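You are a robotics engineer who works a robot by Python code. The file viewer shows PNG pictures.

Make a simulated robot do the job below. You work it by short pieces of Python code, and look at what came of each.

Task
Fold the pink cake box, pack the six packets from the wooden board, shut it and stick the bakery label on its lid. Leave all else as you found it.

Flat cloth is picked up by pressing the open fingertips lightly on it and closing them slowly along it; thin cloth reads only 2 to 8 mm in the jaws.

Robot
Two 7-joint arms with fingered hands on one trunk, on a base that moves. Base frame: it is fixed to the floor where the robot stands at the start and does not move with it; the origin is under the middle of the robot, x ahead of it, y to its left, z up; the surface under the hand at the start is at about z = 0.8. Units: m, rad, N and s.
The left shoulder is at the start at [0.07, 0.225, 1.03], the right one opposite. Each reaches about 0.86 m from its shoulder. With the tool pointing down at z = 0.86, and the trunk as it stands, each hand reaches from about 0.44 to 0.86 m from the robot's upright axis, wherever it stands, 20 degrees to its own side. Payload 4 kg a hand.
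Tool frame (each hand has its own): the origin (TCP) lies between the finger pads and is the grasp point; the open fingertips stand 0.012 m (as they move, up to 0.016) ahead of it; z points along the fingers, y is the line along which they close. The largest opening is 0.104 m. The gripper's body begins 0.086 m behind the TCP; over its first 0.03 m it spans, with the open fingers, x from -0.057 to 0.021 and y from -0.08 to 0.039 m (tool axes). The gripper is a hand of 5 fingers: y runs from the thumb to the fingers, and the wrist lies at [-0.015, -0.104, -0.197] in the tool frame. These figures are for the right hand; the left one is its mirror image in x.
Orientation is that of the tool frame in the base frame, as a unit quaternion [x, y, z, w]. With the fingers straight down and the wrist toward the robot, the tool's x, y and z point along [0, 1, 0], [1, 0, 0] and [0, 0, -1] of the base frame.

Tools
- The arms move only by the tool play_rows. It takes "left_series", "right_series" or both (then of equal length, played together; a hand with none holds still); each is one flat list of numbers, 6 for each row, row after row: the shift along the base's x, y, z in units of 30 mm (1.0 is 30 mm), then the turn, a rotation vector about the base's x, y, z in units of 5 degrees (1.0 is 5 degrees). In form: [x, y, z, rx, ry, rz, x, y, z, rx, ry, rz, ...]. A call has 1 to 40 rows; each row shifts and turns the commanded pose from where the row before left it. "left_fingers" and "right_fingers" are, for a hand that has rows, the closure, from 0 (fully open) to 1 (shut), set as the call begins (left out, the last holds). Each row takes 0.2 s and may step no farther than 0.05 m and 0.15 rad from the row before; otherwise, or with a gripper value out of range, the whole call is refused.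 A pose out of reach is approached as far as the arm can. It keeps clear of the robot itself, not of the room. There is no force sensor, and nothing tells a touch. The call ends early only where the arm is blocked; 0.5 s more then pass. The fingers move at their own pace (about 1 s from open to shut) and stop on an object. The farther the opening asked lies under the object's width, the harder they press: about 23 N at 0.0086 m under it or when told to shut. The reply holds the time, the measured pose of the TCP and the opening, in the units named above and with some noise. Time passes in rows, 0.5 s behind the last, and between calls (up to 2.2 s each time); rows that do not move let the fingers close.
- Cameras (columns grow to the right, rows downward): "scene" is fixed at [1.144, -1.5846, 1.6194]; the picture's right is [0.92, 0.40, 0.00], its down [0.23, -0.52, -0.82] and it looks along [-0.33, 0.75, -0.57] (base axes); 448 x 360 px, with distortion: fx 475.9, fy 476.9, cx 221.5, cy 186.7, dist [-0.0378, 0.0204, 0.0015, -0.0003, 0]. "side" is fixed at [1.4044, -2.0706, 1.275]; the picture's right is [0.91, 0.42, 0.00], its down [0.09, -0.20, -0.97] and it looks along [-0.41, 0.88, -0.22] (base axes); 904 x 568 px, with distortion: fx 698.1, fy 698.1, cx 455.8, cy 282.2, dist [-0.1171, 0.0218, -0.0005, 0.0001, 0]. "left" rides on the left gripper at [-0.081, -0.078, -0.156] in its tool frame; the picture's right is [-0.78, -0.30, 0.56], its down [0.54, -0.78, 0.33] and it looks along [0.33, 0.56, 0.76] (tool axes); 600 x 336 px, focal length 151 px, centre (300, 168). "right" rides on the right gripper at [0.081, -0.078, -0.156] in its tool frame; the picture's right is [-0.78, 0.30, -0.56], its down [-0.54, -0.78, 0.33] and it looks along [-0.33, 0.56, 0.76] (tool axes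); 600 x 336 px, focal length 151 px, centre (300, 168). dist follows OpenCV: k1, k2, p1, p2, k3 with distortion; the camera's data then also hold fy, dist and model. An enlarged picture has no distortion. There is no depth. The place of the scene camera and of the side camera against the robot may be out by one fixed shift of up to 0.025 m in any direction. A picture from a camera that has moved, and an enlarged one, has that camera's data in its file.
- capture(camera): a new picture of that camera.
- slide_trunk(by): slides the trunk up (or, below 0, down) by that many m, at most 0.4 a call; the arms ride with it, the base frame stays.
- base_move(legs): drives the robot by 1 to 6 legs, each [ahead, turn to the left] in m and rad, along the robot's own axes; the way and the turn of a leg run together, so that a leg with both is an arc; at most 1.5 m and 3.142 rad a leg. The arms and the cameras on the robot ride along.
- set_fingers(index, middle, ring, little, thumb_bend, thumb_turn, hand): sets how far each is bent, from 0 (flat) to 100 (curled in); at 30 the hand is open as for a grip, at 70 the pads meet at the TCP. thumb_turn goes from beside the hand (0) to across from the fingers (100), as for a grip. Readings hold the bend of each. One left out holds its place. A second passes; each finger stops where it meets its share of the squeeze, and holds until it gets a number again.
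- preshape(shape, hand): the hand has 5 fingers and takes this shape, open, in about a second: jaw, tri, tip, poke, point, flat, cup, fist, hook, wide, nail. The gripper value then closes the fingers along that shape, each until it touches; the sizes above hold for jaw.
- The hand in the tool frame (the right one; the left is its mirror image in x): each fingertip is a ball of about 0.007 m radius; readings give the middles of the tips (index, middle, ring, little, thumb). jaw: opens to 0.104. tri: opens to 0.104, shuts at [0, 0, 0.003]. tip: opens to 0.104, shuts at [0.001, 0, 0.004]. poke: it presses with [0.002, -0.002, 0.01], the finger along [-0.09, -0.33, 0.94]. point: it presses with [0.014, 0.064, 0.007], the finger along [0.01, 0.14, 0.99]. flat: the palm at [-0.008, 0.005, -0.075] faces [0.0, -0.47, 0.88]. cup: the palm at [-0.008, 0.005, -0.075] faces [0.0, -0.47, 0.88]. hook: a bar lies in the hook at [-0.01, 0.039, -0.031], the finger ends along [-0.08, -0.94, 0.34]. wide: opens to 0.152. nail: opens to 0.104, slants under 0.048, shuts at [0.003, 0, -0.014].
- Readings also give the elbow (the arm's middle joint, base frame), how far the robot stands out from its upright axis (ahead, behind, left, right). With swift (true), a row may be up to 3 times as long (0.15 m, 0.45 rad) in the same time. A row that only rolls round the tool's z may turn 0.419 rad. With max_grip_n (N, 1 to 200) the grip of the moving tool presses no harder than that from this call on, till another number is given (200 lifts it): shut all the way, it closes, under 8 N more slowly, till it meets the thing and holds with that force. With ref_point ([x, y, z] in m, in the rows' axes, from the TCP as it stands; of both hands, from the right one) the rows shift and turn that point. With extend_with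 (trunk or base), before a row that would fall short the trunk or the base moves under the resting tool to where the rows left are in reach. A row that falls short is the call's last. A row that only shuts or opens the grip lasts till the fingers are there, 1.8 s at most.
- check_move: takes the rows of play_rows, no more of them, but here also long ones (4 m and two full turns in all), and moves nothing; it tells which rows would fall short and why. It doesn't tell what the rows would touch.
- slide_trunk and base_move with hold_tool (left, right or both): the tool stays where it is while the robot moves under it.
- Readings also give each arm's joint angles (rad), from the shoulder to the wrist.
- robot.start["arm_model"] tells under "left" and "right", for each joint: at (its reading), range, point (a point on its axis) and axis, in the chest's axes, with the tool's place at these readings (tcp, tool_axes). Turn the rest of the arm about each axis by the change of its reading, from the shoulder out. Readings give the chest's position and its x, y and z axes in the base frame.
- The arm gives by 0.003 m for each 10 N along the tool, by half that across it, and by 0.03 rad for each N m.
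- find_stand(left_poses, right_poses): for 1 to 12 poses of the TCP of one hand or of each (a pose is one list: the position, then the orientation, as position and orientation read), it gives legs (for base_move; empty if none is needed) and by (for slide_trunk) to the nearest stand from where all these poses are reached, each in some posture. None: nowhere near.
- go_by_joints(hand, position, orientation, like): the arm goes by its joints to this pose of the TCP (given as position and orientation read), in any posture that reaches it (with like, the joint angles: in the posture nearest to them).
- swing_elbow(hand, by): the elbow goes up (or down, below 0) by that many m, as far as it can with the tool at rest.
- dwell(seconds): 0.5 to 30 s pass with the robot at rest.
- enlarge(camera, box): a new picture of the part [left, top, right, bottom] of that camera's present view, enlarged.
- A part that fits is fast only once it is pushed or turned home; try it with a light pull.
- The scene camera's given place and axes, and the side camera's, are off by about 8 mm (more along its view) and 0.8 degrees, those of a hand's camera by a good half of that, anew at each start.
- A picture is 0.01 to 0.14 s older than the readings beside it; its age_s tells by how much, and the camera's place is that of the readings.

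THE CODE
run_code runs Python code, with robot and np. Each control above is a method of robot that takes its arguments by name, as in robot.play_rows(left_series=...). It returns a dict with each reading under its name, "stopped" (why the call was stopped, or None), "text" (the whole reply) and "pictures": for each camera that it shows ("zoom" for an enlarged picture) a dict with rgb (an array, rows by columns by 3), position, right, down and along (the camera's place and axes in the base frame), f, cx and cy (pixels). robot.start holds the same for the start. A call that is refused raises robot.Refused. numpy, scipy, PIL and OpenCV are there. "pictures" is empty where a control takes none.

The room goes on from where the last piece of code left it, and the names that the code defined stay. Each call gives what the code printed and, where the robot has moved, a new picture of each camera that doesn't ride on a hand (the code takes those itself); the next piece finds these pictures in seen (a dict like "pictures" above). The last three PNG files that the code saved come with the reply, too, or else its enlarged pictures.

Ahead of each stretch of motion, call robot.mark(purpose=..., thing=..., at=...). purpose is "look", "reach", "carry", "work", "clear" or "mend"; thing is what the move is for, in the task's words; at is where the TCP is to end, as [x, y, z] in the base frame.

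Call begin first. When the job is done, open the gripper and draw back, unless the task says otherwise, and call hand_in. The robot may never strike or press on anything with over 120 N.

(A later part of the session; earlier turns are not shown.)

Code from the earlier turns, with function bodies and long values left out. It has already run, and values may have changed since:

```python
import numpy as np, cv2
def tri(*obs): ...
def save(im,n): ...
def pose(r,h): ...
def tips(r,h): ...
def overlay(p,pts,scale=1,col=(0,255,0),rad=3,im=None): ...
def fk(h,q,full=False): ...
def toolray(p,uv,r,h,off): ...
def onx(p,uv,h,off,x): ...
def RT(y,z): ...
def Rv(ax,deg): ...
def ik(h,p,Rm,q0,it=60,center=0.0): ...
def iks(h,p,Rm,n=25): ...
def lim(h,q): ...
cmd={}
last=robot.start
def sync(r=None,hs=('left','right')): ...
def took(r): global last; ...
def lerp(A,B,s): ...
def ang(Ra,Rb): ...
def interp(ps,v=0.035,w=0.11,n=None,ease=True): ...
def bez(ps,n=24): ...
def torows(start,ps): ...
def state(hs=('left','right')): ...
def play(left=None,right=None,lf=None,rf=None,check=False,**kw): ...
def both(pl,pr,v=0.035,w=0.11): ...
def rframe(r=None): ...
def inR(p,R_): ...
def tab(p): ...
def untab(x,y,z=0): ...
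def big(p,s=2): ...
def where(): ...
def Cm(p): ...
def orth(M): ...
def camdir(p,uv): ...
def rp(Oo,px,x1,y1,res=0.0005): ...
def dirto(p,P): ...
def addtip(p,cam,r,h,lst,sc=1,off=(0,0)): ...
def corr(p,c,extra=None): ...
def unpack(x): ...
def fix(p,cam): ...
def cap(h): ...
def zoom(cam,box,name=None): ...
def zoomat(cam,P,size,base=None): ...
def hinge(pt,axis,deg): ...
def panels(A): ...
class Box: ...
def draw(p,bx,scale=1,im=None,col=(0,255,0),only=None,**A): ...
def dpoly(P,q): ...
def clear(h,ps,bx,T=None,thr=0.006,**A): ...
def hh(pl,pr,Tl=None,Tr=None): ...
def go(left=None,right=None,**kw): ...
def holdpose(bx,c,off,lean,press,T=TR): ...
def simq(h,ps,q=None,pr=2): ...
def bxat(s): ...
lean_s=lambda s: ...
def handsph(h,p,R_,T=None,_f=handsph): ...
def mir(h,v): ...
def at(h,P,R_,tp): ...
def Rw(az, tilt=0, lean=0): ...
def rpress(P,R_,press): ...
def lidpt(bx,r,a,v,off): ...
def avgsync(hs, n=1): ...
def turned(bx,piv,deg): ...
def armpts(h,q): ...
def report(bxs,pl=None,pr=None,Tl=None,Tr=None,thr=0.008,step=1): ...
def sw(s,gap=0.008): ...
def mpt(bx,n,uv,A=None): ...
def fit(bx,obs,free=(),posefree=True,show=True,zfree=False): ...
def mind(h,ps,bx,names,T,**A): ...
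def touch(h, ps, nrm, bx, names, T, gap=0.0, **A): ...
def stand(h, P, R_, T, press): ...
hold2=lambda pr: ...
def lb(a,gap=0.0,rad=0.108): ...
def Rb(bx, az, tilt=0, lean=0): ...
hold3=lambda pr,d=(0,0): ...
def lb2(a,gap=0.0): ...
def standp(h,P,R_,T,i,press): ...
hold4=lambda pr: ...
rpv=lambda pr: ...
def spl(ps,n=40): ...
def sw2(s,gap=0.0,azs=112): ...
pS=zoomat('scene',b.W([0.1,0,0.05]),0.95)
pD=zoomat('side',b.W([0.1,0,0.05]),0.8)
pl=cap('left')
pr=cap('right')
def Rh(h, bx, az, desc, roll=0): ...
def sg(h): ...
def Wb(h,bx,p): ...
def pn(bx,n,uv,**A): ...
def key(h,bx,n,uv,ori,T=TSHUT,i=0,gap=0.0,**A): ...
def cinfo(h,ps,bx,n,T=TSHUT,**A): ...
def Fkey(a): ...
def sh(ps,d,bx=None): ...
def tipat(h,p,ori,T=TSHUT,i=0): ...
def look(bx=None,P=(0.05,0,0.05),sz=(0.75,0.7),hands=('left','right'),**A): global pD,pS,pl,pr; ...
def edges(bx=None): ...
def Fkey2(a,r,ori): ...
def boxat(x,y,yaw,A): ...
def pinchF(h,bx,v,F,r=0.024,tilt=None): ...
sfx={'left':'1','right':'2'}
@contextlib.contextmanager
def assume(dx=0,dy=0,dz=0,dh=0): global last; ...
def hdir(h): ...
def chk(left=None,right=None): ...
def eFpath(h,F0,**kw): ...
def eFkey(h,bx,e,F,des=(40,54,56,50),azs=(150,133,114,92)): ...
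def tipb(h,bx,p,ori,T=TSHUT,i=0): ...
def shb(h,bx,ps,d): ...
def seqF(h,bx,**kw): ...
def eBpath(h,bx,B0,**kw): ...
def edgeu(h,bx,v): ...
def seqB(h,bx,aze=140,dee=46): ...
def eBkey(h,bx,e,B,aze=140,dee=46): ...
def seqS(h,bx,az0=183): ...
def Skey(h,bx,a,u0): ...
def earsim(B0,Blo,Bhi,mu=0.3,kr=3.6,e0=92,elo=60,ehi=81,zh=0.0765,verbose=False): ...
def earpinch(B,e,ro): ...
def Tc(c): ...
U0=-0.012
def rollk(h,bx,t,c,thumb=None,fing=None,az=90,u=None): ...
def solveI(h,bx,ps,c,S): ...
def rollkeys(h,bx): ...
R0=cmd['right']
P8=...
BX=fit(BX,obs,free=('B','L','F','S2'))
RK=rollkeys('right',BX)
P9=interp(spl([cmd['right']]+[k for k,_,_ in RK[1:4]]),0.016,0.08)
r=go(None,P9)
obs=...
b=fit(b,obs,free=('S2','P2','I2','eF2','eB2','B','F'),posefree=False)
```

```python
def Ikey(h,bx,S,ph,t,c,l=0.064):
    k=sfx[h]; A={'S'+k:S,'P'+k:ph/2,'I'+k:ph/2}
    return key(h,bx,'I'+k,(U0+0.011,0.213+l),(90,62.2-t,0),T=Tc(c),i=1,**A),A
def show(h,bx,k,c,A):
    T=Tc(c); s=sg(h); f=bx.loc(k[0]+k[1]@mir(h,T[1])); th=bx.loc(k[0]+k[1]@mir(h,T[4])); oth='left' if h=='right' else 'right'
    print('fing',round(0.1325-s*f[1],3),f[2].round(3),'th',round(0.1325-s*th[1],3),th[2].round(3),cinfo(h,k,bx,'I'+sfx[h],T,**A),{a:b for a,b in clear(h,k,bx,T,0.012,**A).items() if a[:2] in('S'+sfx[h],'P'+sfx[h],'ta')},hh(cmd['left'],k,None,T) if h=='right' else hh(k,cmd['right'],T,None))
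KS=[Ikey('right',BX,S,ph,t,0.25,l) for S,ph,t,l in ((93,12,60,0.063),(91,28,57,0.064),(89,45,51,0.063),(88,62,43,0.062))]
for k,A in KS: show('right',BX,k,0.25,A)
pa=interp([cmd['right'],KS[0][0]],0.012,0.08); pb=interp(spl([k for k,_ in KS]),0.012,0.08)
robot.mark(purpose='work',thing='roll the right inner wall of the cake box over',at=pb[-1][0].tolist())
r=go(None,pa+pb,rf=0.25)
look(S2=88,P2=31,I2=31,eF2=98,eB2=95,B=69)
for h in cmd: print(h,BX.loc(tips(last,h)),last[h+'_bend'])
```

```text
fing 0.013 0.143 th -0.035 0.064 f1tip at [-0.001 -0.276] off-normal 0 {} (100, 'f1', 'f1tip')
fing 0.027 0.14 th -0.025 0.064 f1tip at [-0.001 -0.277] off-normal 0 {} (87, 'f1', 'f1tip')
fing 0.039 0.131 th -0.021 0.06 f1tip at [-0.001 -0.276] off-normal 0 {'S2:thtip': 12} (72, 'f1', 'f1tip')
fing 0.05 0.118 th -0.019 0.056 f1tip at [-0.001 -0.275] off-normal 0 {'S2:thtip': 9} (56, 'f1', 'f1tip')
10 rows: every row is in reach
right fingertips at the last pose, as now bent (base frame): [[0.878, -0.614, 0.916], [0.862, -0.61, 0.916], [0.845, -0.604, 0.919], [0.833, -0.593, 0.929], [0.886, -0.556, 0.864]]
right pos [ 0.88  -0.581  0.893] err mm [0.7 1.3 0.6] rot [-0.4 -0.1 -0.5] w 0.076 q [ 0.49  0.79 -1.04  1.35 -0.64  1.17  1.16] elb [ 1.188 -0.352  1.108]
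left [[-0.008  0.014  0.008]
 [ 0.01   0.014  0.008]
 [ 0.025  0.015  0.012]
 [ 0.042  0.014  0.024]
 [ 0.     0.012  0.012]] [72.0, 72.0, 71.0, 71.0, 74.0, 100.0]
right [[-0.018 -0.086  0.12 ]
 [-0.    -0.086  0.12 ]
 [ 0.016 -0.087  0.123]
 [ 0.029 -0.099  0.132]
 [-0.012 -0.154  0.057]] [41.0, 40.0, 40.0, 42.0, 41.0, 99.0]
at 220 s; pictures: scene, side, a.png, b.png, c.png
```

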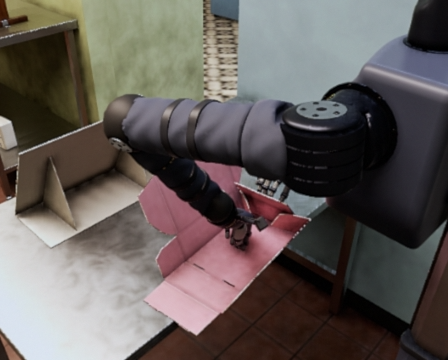

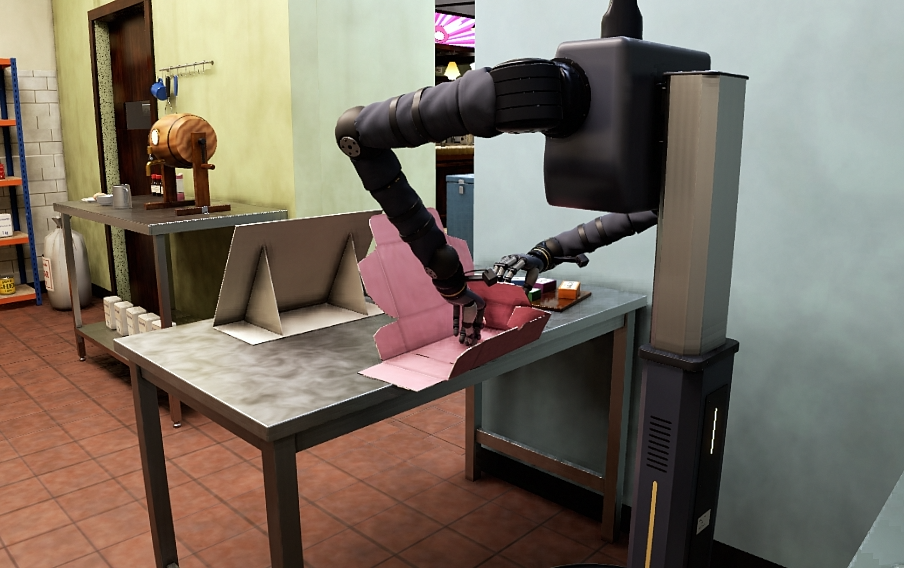

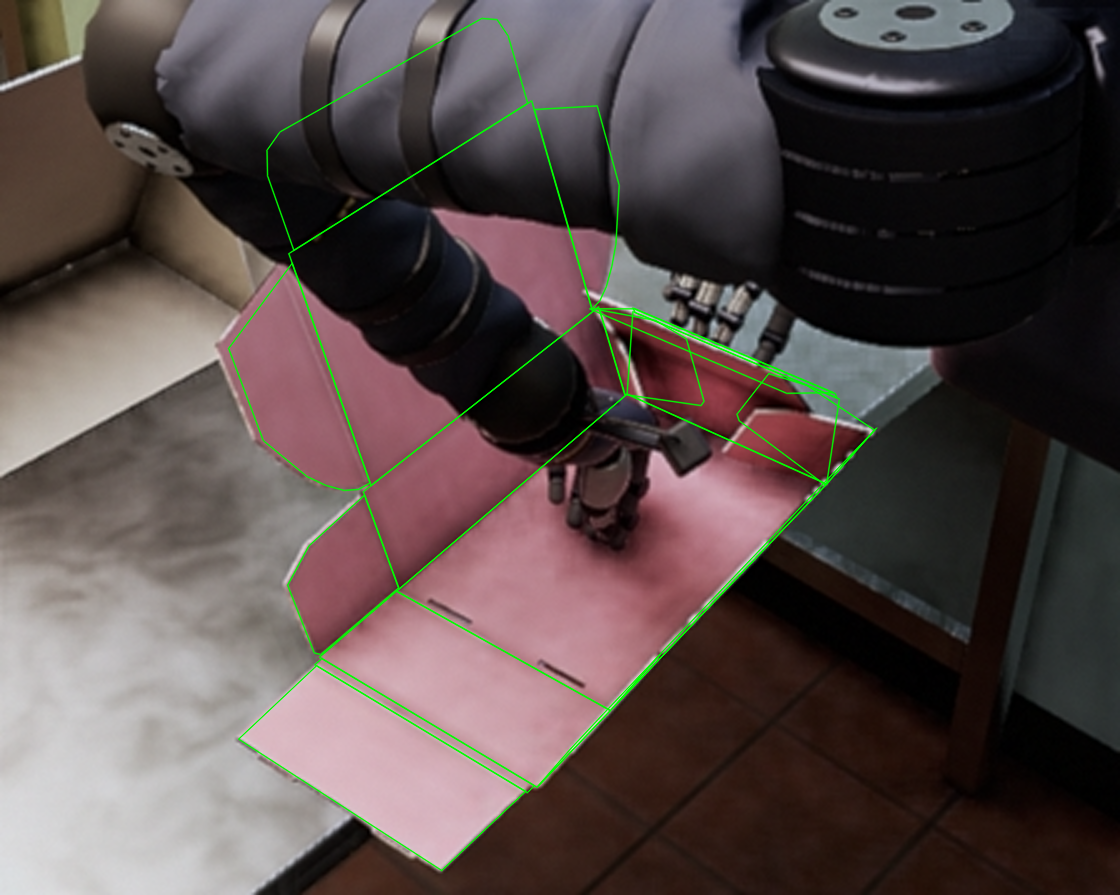

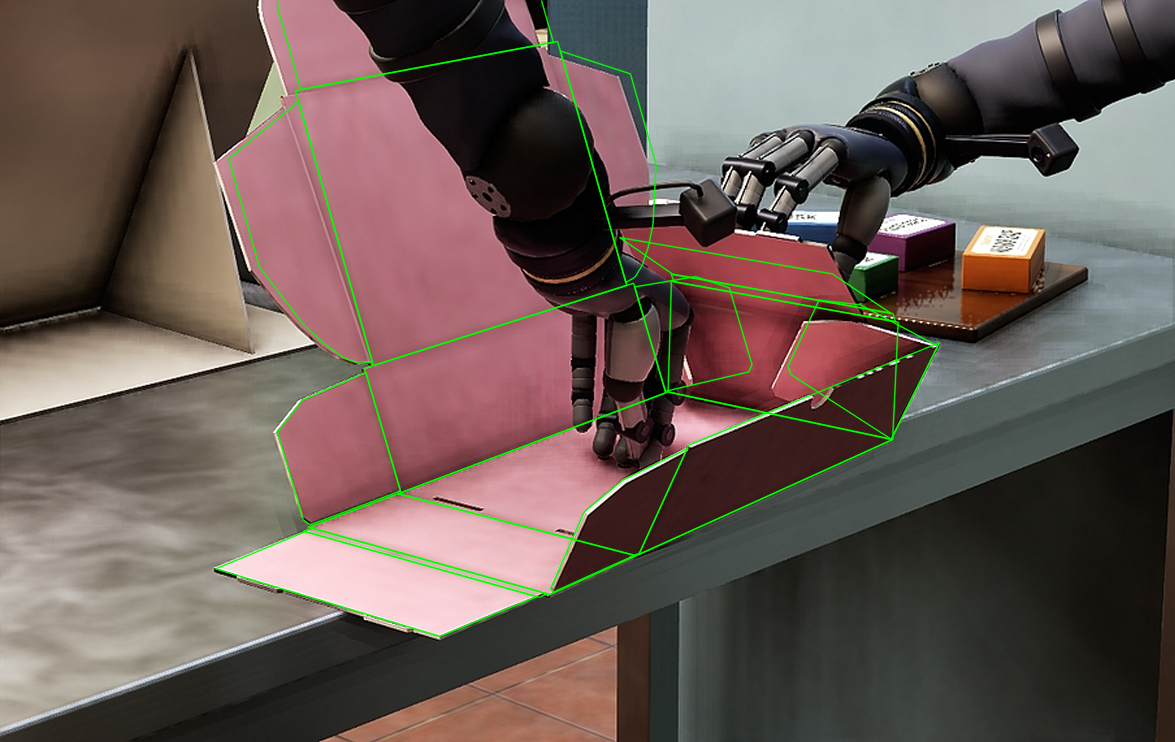

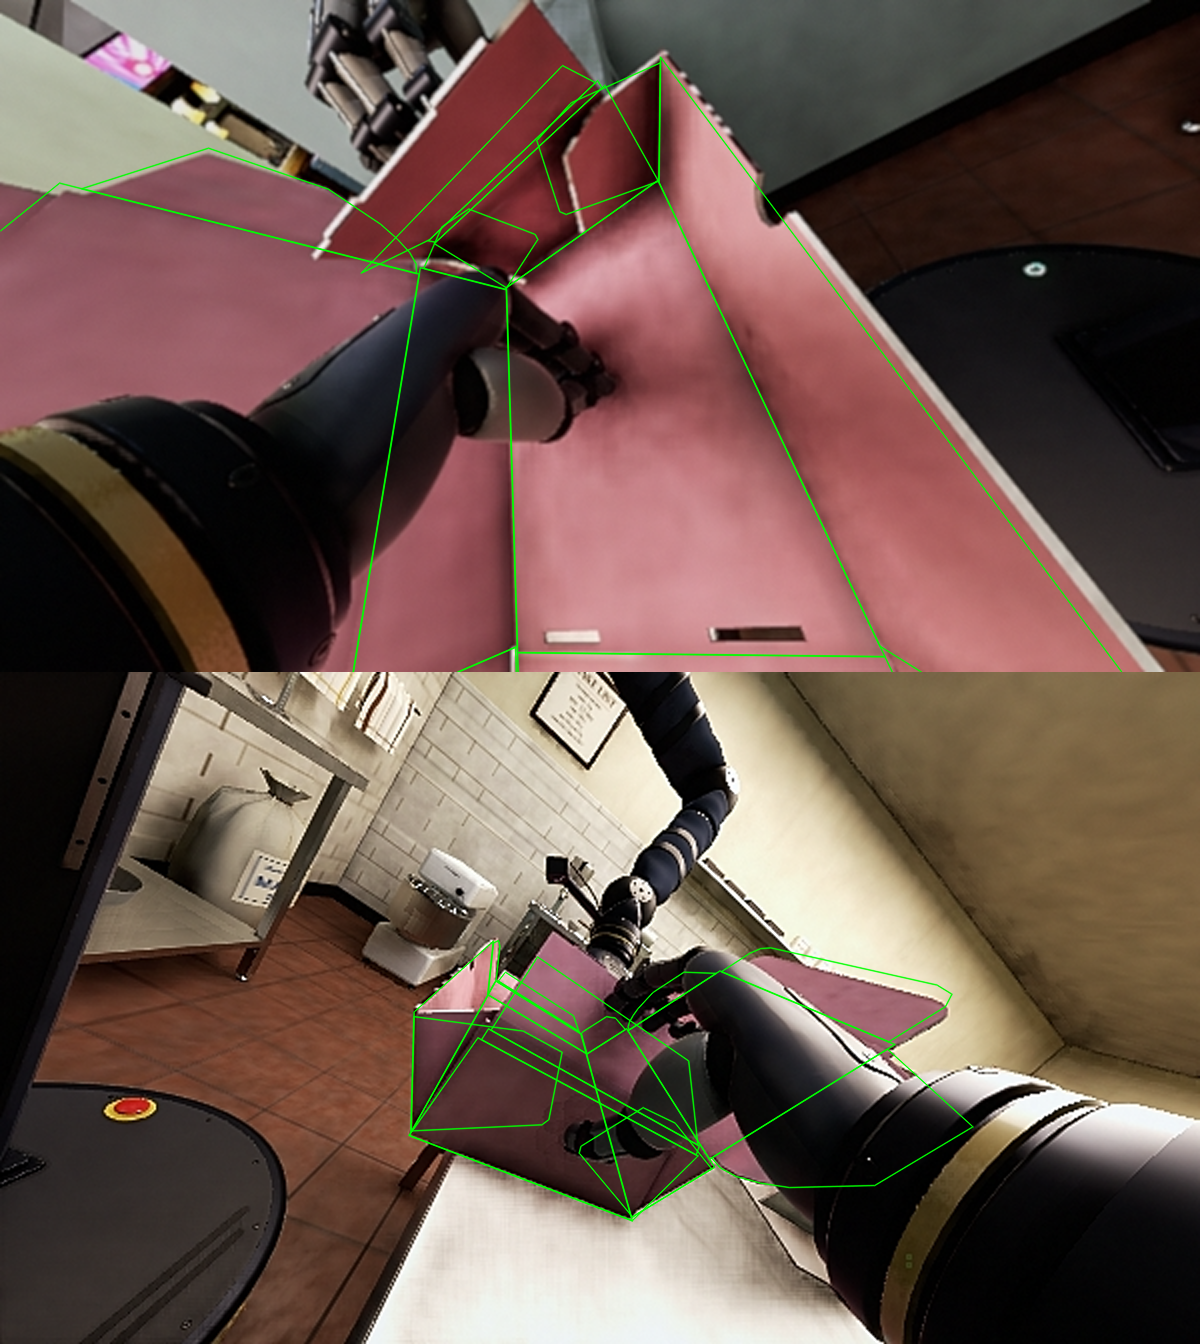

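```python
b=Box(BX.o,BX.yaw,{**BX.A,'S2':108,'P2':0,'I2':18,'eF2':120,'eB2':130,'B':66})
obs=[(pD,1.3,(827,245),'I2',(-.078,-.285)),(pS,2.5,(584,292),'I2',(.078,-.285)),(pl,2,(314,256),'I2',(.078,-.285)),(pr,2,(550,262),'I2',(-.078,-.285)),(pD,1.3,(215,162),'W1',(.294,.188))]
b=fit(b,obs,free=('S2','I2','B'),posefree=False)
TF2=np.array([[0.0121,0.096,-0.0239],[-0.0107,0.1045,-0.0175],[-0.033,0.096,-0.022],[-0.0549,0.0751,-0.0366],[0,-0.018,0.004]])
def flatk(h,bx,x,z,t,T=None): return at(h,Wb(h,bx,(U0+0.011,0.1325-x,z)),Rh(h,bx,90,62.2-t,0),(TF2 if T is None else T)[1])
def xz(h,bx,k,tp): p=bx.loc(k[0]+k[1]@mir(h,tp)); return (round(float(0.1325-sg(h)*p[1]),3),round(float(p[2]),3))
for x,z,t in ((0.028,0.139,38),(0.072,0.143,38),(0.078,0.13,32),(0.084,0.112,25),(0.086,0.095,20)):
    k=flatk('right',BX,x,z,t); print((x,z,t),'thumb',xz('right',BX,k,TF2[4]),'present tips',xz('right',BX,k,Tc(0.25)[1]),xz('right',BX,k,Tc(0.25)[4]),hh(cmd['left'],k,None,TF2),clear('right',k,BX,TF2,0.02,S2=130,P2=90,I2=90,B=66))
print(chk(None,[flatk('right',BX,*a) for a in ((0.028,0.139,38),(0.072,0.143,38),(0.086,0.095,20))]))
```

```text
box [ 1.023 -0.382] yaw -173.8 {'S2': 108.1, 'I2': 19.2, 'B': 66.0} res [0.2 1.4 4.  1.3 0.7]
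(0.028, 0.139, 38) thumb (-0.055, 0.047) present tips (-0.003, 0.084) (-0.077, 0.029) (85, 'f1', 'f1tip') {}
(0.072, 0.143, 38) thumb (-0.011, 0.051) present tips (0.041, 0.088) (-0.033, 0.033) (51, 'palm', 'f1tip') {'eF2:thtip': 2, 'eF2:th': 14}
(0.078, 0.13, 32) thumb (-0.014, 0.047) present tips (0.041, 0.079) (-0.038, 0.031) (38, 'palm', 'f1tip') {'eF2:thtip': 1, 'eF2:th': 14}
(0.084, 0.112, 25) thumb (-0.018, 0.041) present tips (0.041, 0.065) (-0.044, 0.028) (23, 'palm', 'f1tip') {'eF2:thtip': 2, 'eF2:th': 14}
(0.086, 0.095, 20) thumb (-0.022, 0.033) present tips (0.039, 0.052) (-0.048, 0.023) (16, 'f0', 'f1tip') {'eF2:thtip': 6, 'eF2:th': 14}
every row is in reach
at 220 s; pictures: scene, side
```

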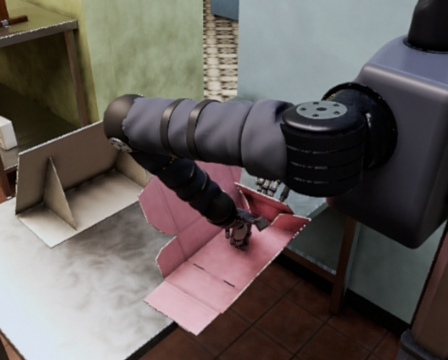

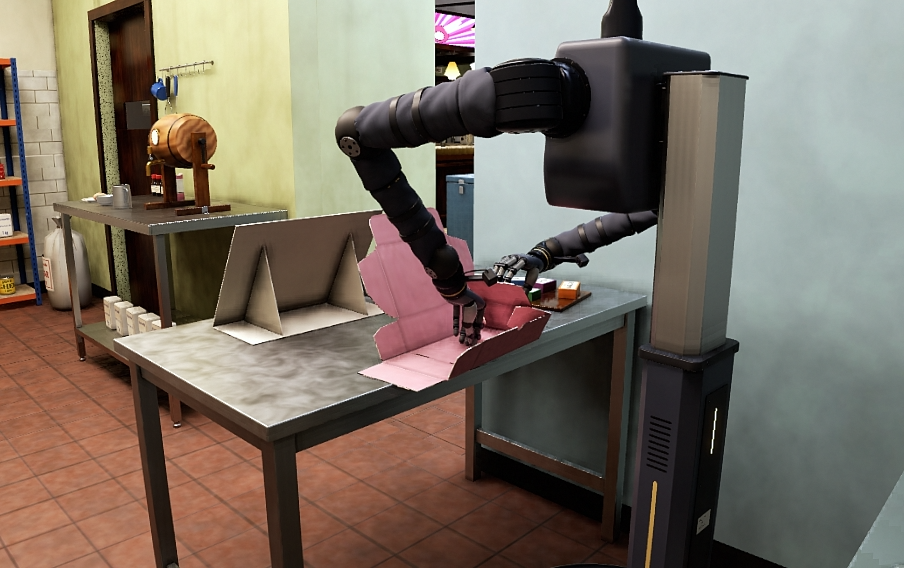

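```python
K0=flatk('right',BX,0.026,0.138,38)
robot.mark(purpose='mend',thing='get the fingers onto the edge of the right inner wall',at=flatk('right',BX,0.072,0.142,38)[0].tolist())
r=go(None,interp([cmd['right'],K0],0.015,0.08))
took(robot.set_fingers(index=0,middle=0,ring=0,little=0,thumb_bend=62,hand='right'))
print(last['right_bend'],last['right_fingertips']); state(['right'])
TF2=np.array(last['right_fingertips']); print(BX.loc(tips(last,'right')))
look(S2=97,P2=0,I2=8,eF2=105,eB2=105,B=66)
```

```text
6 rows: every row is in reach
right fingertips at the last pose, as now bent (base frame): [[0.889, -0.564, 0.887], [0.872, -0.562, 0.888], [0.856, -0.556, 0.891], [0.845, -0.543, 0.9], [0.9, -0.492, 0.831]]
right pos [ 0.891 -0.524  0.861] err mm [-0.8  1.8 -0.1] rot [-0.5 -0.2 -0.4] w 0.0759 q [ 0.52  0.8  -1.05  1.19 -0.67  1.27  1.1 ] elb [ 1.184 -0.345  1.116]
[12.0, 15.0, 8.0, 22.0, 63.0, 98.0] [[0.0113, 0.0833, -0.0109], [-0.0113, 0.086, -0.0067], [-0.0317, 0.0895, -0.0179], [-0.0493, 0.0633, -0.023], [0.0041, -0.019, 0.0024]]
right pos [ 0.891 -0.524  0.862] err mm [-0.9  1.8  0.1] rot [-0.6  0.  -0.6] w 0.0883 q [ 0.52  0.8  -1.05  1.19 -0.67  1.27  1.1 ] elb [ 1.184 -0.345  1.116]
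[[-0.021 -0.121  0.12 ]
 [ 0.002 -0.117  0.119]
 [ 0.022 -0.121  0.13 ]
 [ 0.039 -0.145  0.117]
 [-0.015 -0.193  0.046]]
at 222 s; pictures: scene, side, a.png, b.png, c.png
```

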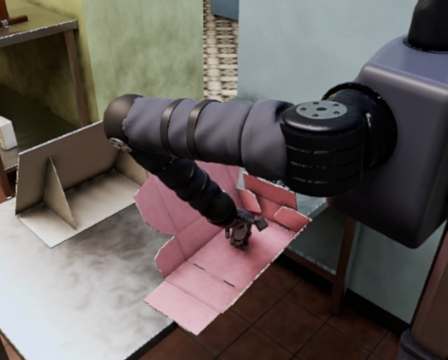

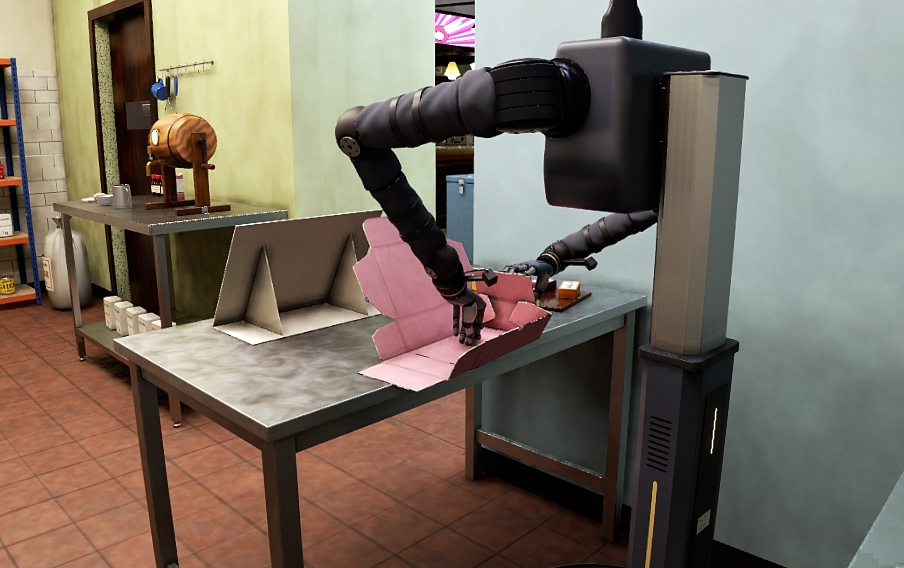

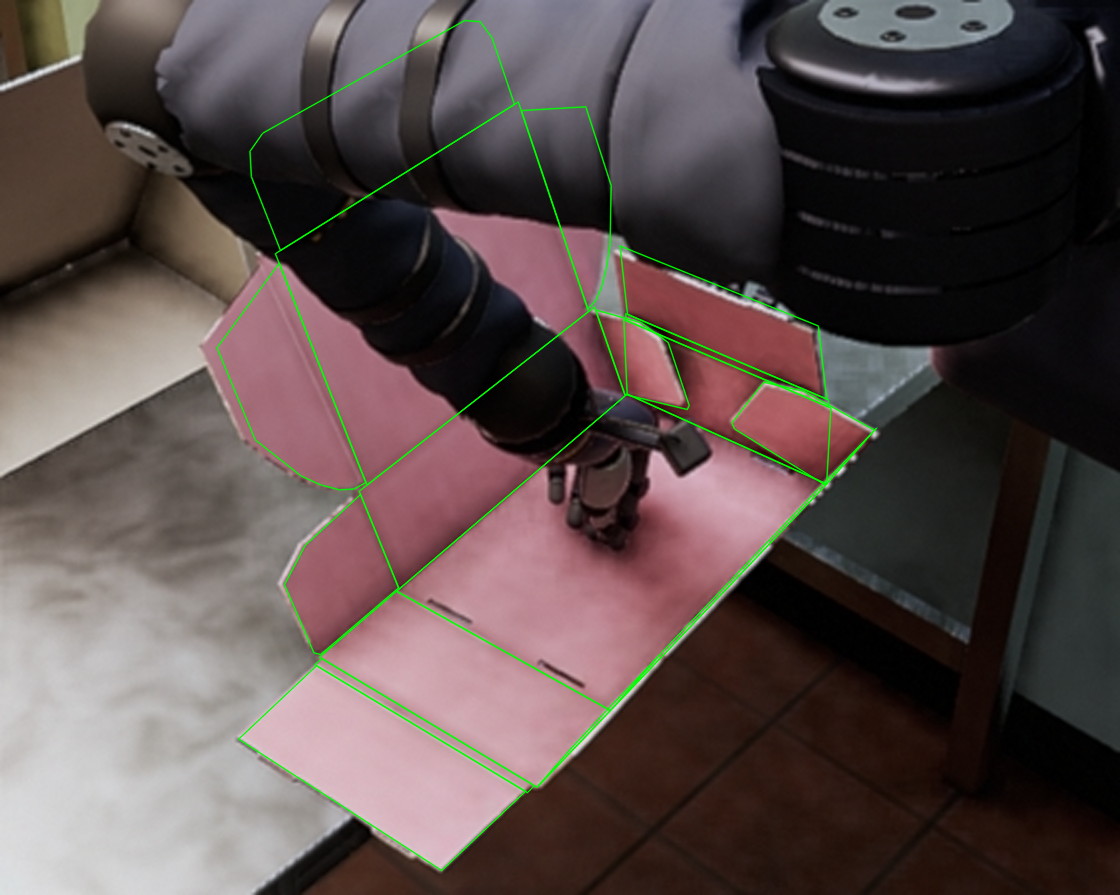

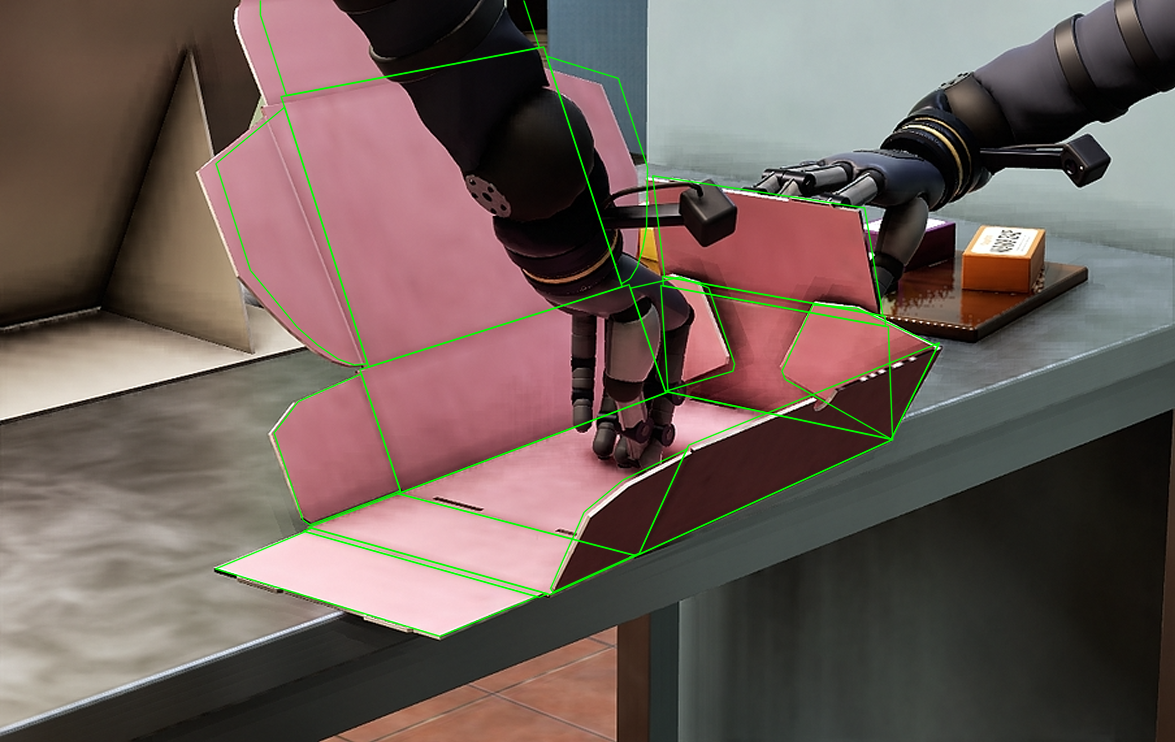

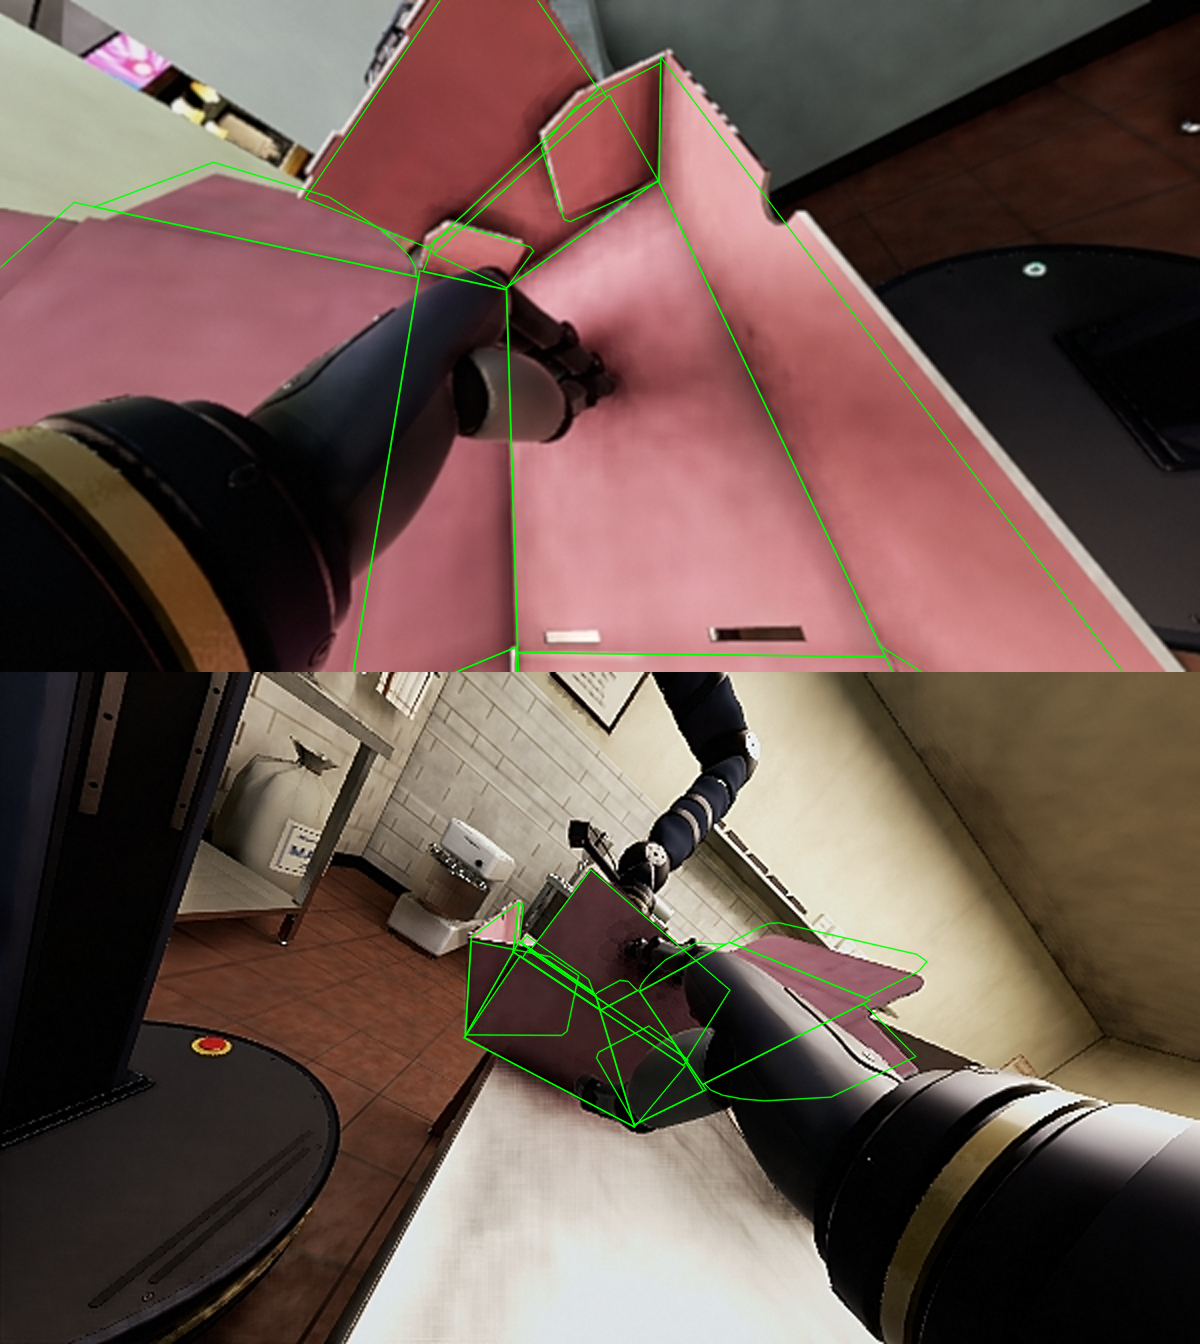

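```python
r=robot.capture(camera='right'); print(r['text'][:1500])
```

```text
taken
at 222 s; pictures: none, as the robot has not moved
```

```python
p,R_=pose(last,'right'); z=zoom('right',[270,100,400,173])
im=overlay(z,p+TF2@R_.T,2,(0,255,0),6); im=overlay(z,p+np.array([[0.0121,0.096,-0.0239],[-0.0107,0.1045,-0.0175],[-0.033,0.096,-0.022]])@R_.T,2,(255,255,0),6,im=im); save(im,'a')
z=zoomat('side',BX.W([0,-0.14,0.11]),0.3); im=overlay(z,p+TF2@R_.T,1.3,(0,255,0),6); im=overlay(z,p+np.array([[0.0121,0.096,-0.0239],[-0.0107,0.1045,-0.0175],[-0.033,0.096,-0.022]])@R_.T,1.3,(255,255,0),6,im=im); save(im,'b')
```

```text
at 222 s; pictures: a.png, b.png
```

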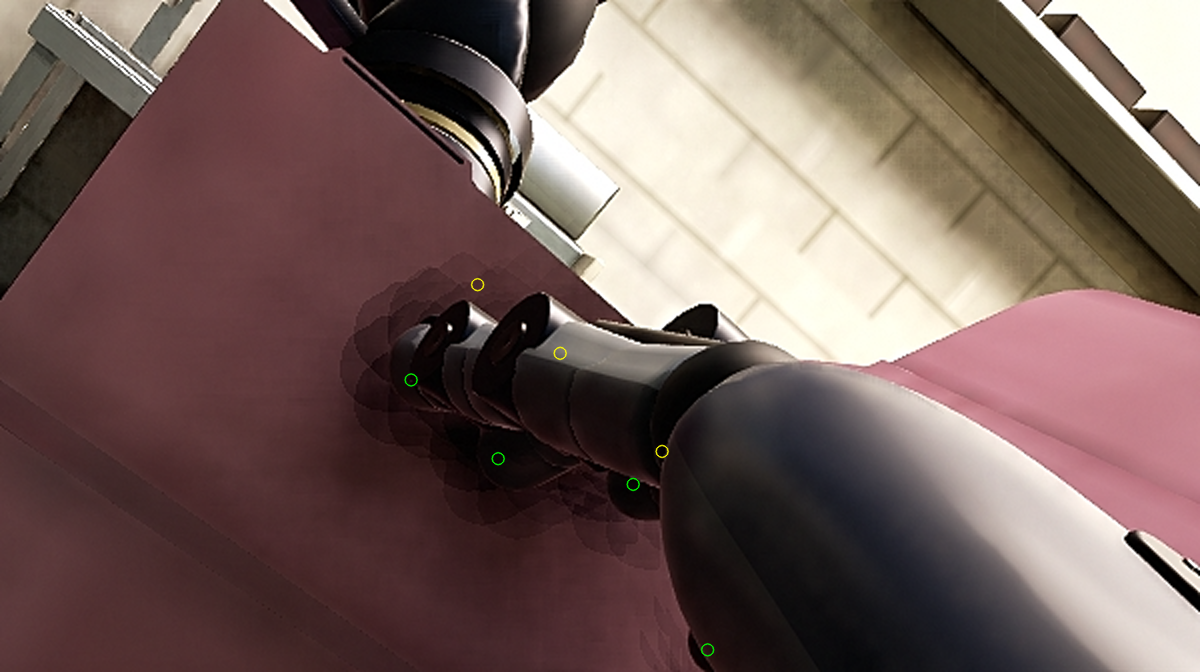

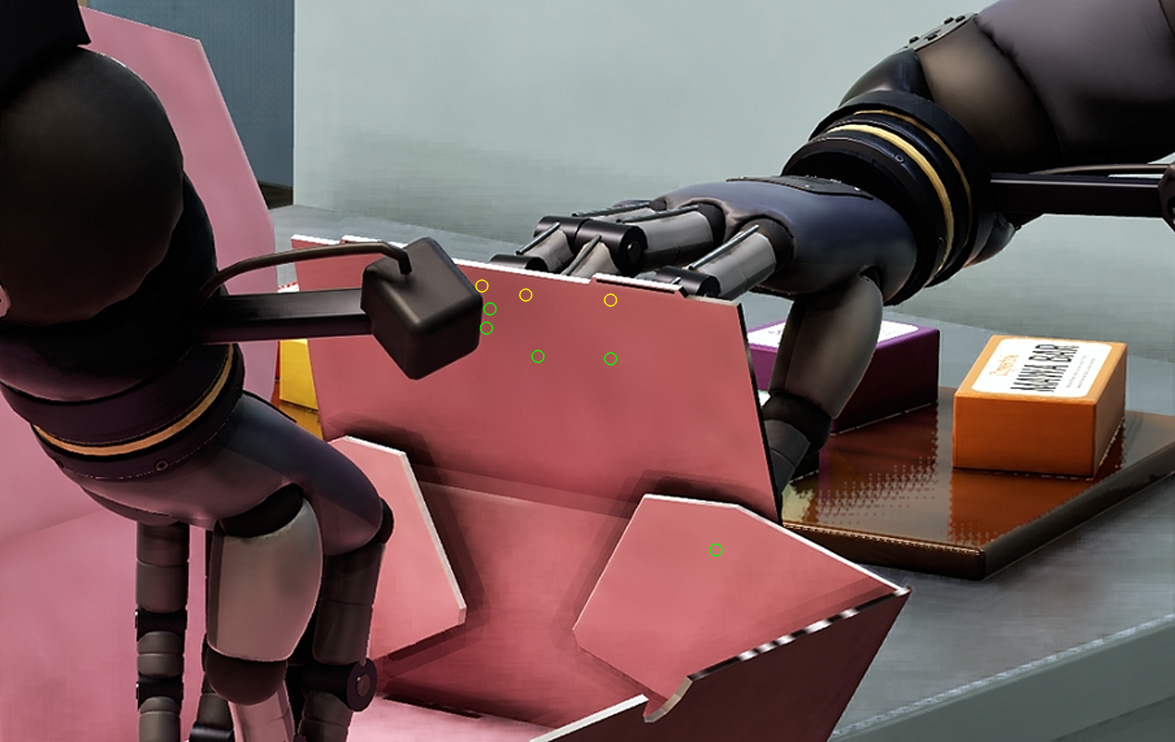

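```python
took(robot.set_fingers(index=0,middle=0,ring=0,little=0,hand='right'))
print(last['text'][:200]); print(last['right_bend'],last['right_fingertips']); state(['right'])
TF2=np.array(last['right_fingertips']); print(BX.loc(tips(last,'right')))
```

```text
t: 223.9
left_position: [0.8395, -0.7114, 0.8132]
left_orientation: [0.037, 0.999, 0.005, 0.002]
left_gripper_width: 0.0001
left_shape: jaw
left_bend: [72.0, 72.0, 71.0, 71.0, 74.0, 100.0]
left_finger
[0.0, 3.0, 0.0, 0.0, 68.0, 100.0] [[0.0103, 0.0957, -0.0248], [-0.0155, 0.1025, -0.0179], [-0.0325, 0.0967, -0.0241], [-0.0529, 0.0761, -0.0366], [0.0115, -0.0214, 0.0032]]
right pos [ 0.892 -0.525  0.861] err mm [-0.4  1.6  0. ] rot [-0.6  0.  -0.6] w 0.106 q [ 0.52  0.8  -1.05  1.19 -0.67  1.27  1.1 ] elb [ 1.184 -0.345  1.116]
[[-0.02  -0.12   0.139]
 [ 0.005 -0.111  0.138]
 [ 0.022 -0.119  0.139]
 [ 0.042 -0.143  0.136]
 [-0.023 -0.194  0.044]]
at 224 s; pictures: scene, side
```

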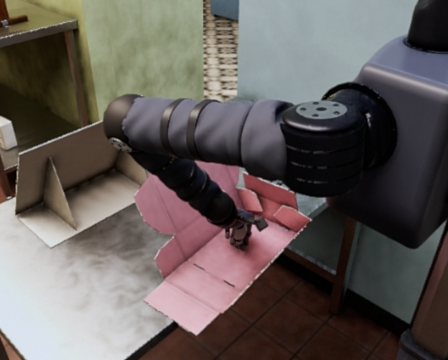

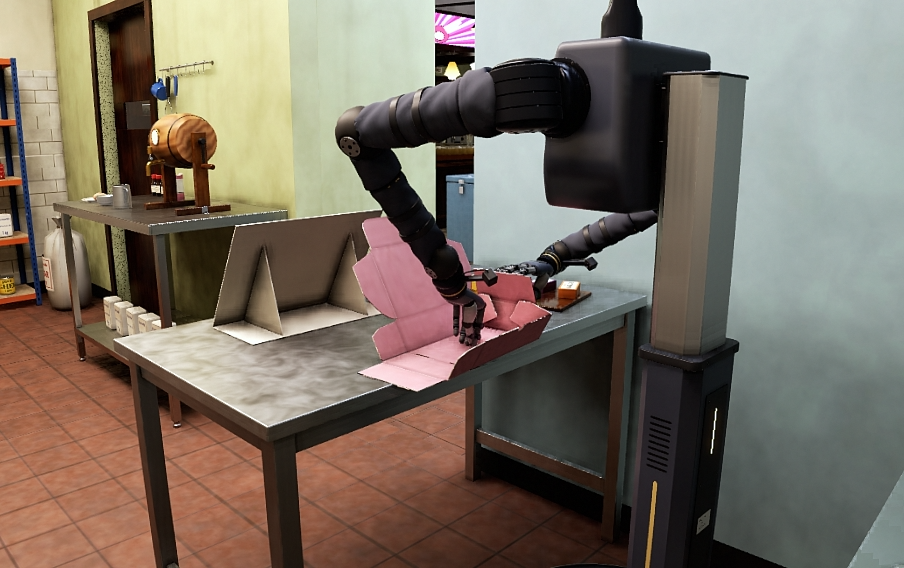

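```python
ks=[cmd['right']]+[flatk('right',BX,*a) for a in ((0.036,0.146,38),(0.056,0.146,38),(0.074,0.141,37),(0.080,0.130,33))]
for k in ks: print(xz('right',BX,k,TF2[1]),xz('right',BX,k,TF2[4]),hh(cmd['left'],k,None,TF2))
pp=interp(spl(ks),0.01,0.06)
robot.mark(purpose='work',thing='roll the right inner wall of the cake box over',at=pp[-1][0].tolist())
r=go(None,pp)
print(last['right_bend'],BX.loc(tips(last,'right')))
look(S2=91,P2=24,I2=24,eF2=100,eB2=100,B=62,F=63)
```

```text
(0.024, 0.137) (-0.06, 0.044) (87, 'f1', 'f1tip')
(0.036, 0.146) (-0.049, 0.053) (82, 'palm', 'f1tip')
(0.056, 0.146) (-0.029, 0.053) (65, 'palm', 'f1tip')
(0.074, 0.141) (-0.012, 0.05) (49, 'palm', 'f1tip')
(0.08, 0.13) (-0.012, 0.045) (37, 'palm', 'f1tip')
8 rows: every row is in reach
right fingertips at the last pose, as now bent (base frame): [[0.881, -0.643, 0.935], [0.853, -0.646, 0.933], [0.838, -0.634, 0.935], [0.824, -0.605, 0.934], [0.901, -0.562, 0.846]]
right pos [ 0.886 -0.576  0.865] err mm [ 0.  -0.3  4.5] rot [-0.9 -0.2 -0.6] w 0.1197 q [ 0.52  0.81 -1.11  1.4  -0.78  1.06  1.24] elb [ 1.186 -0.345  1.116]
[0.0, 1.0, 0.0, 0.0, 32.0, 100.0] [[-0.027 -0.063  0.138]
 [-0.004 -0.053  0.14 ]
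 [ 0.018 -0.06   0.139]
 [ 0.037 -0.086  0.136]
 [-0.018 -0.155  0.039]]
at 226 s; pictures: scene, side, a.png, b.png, c.png
```

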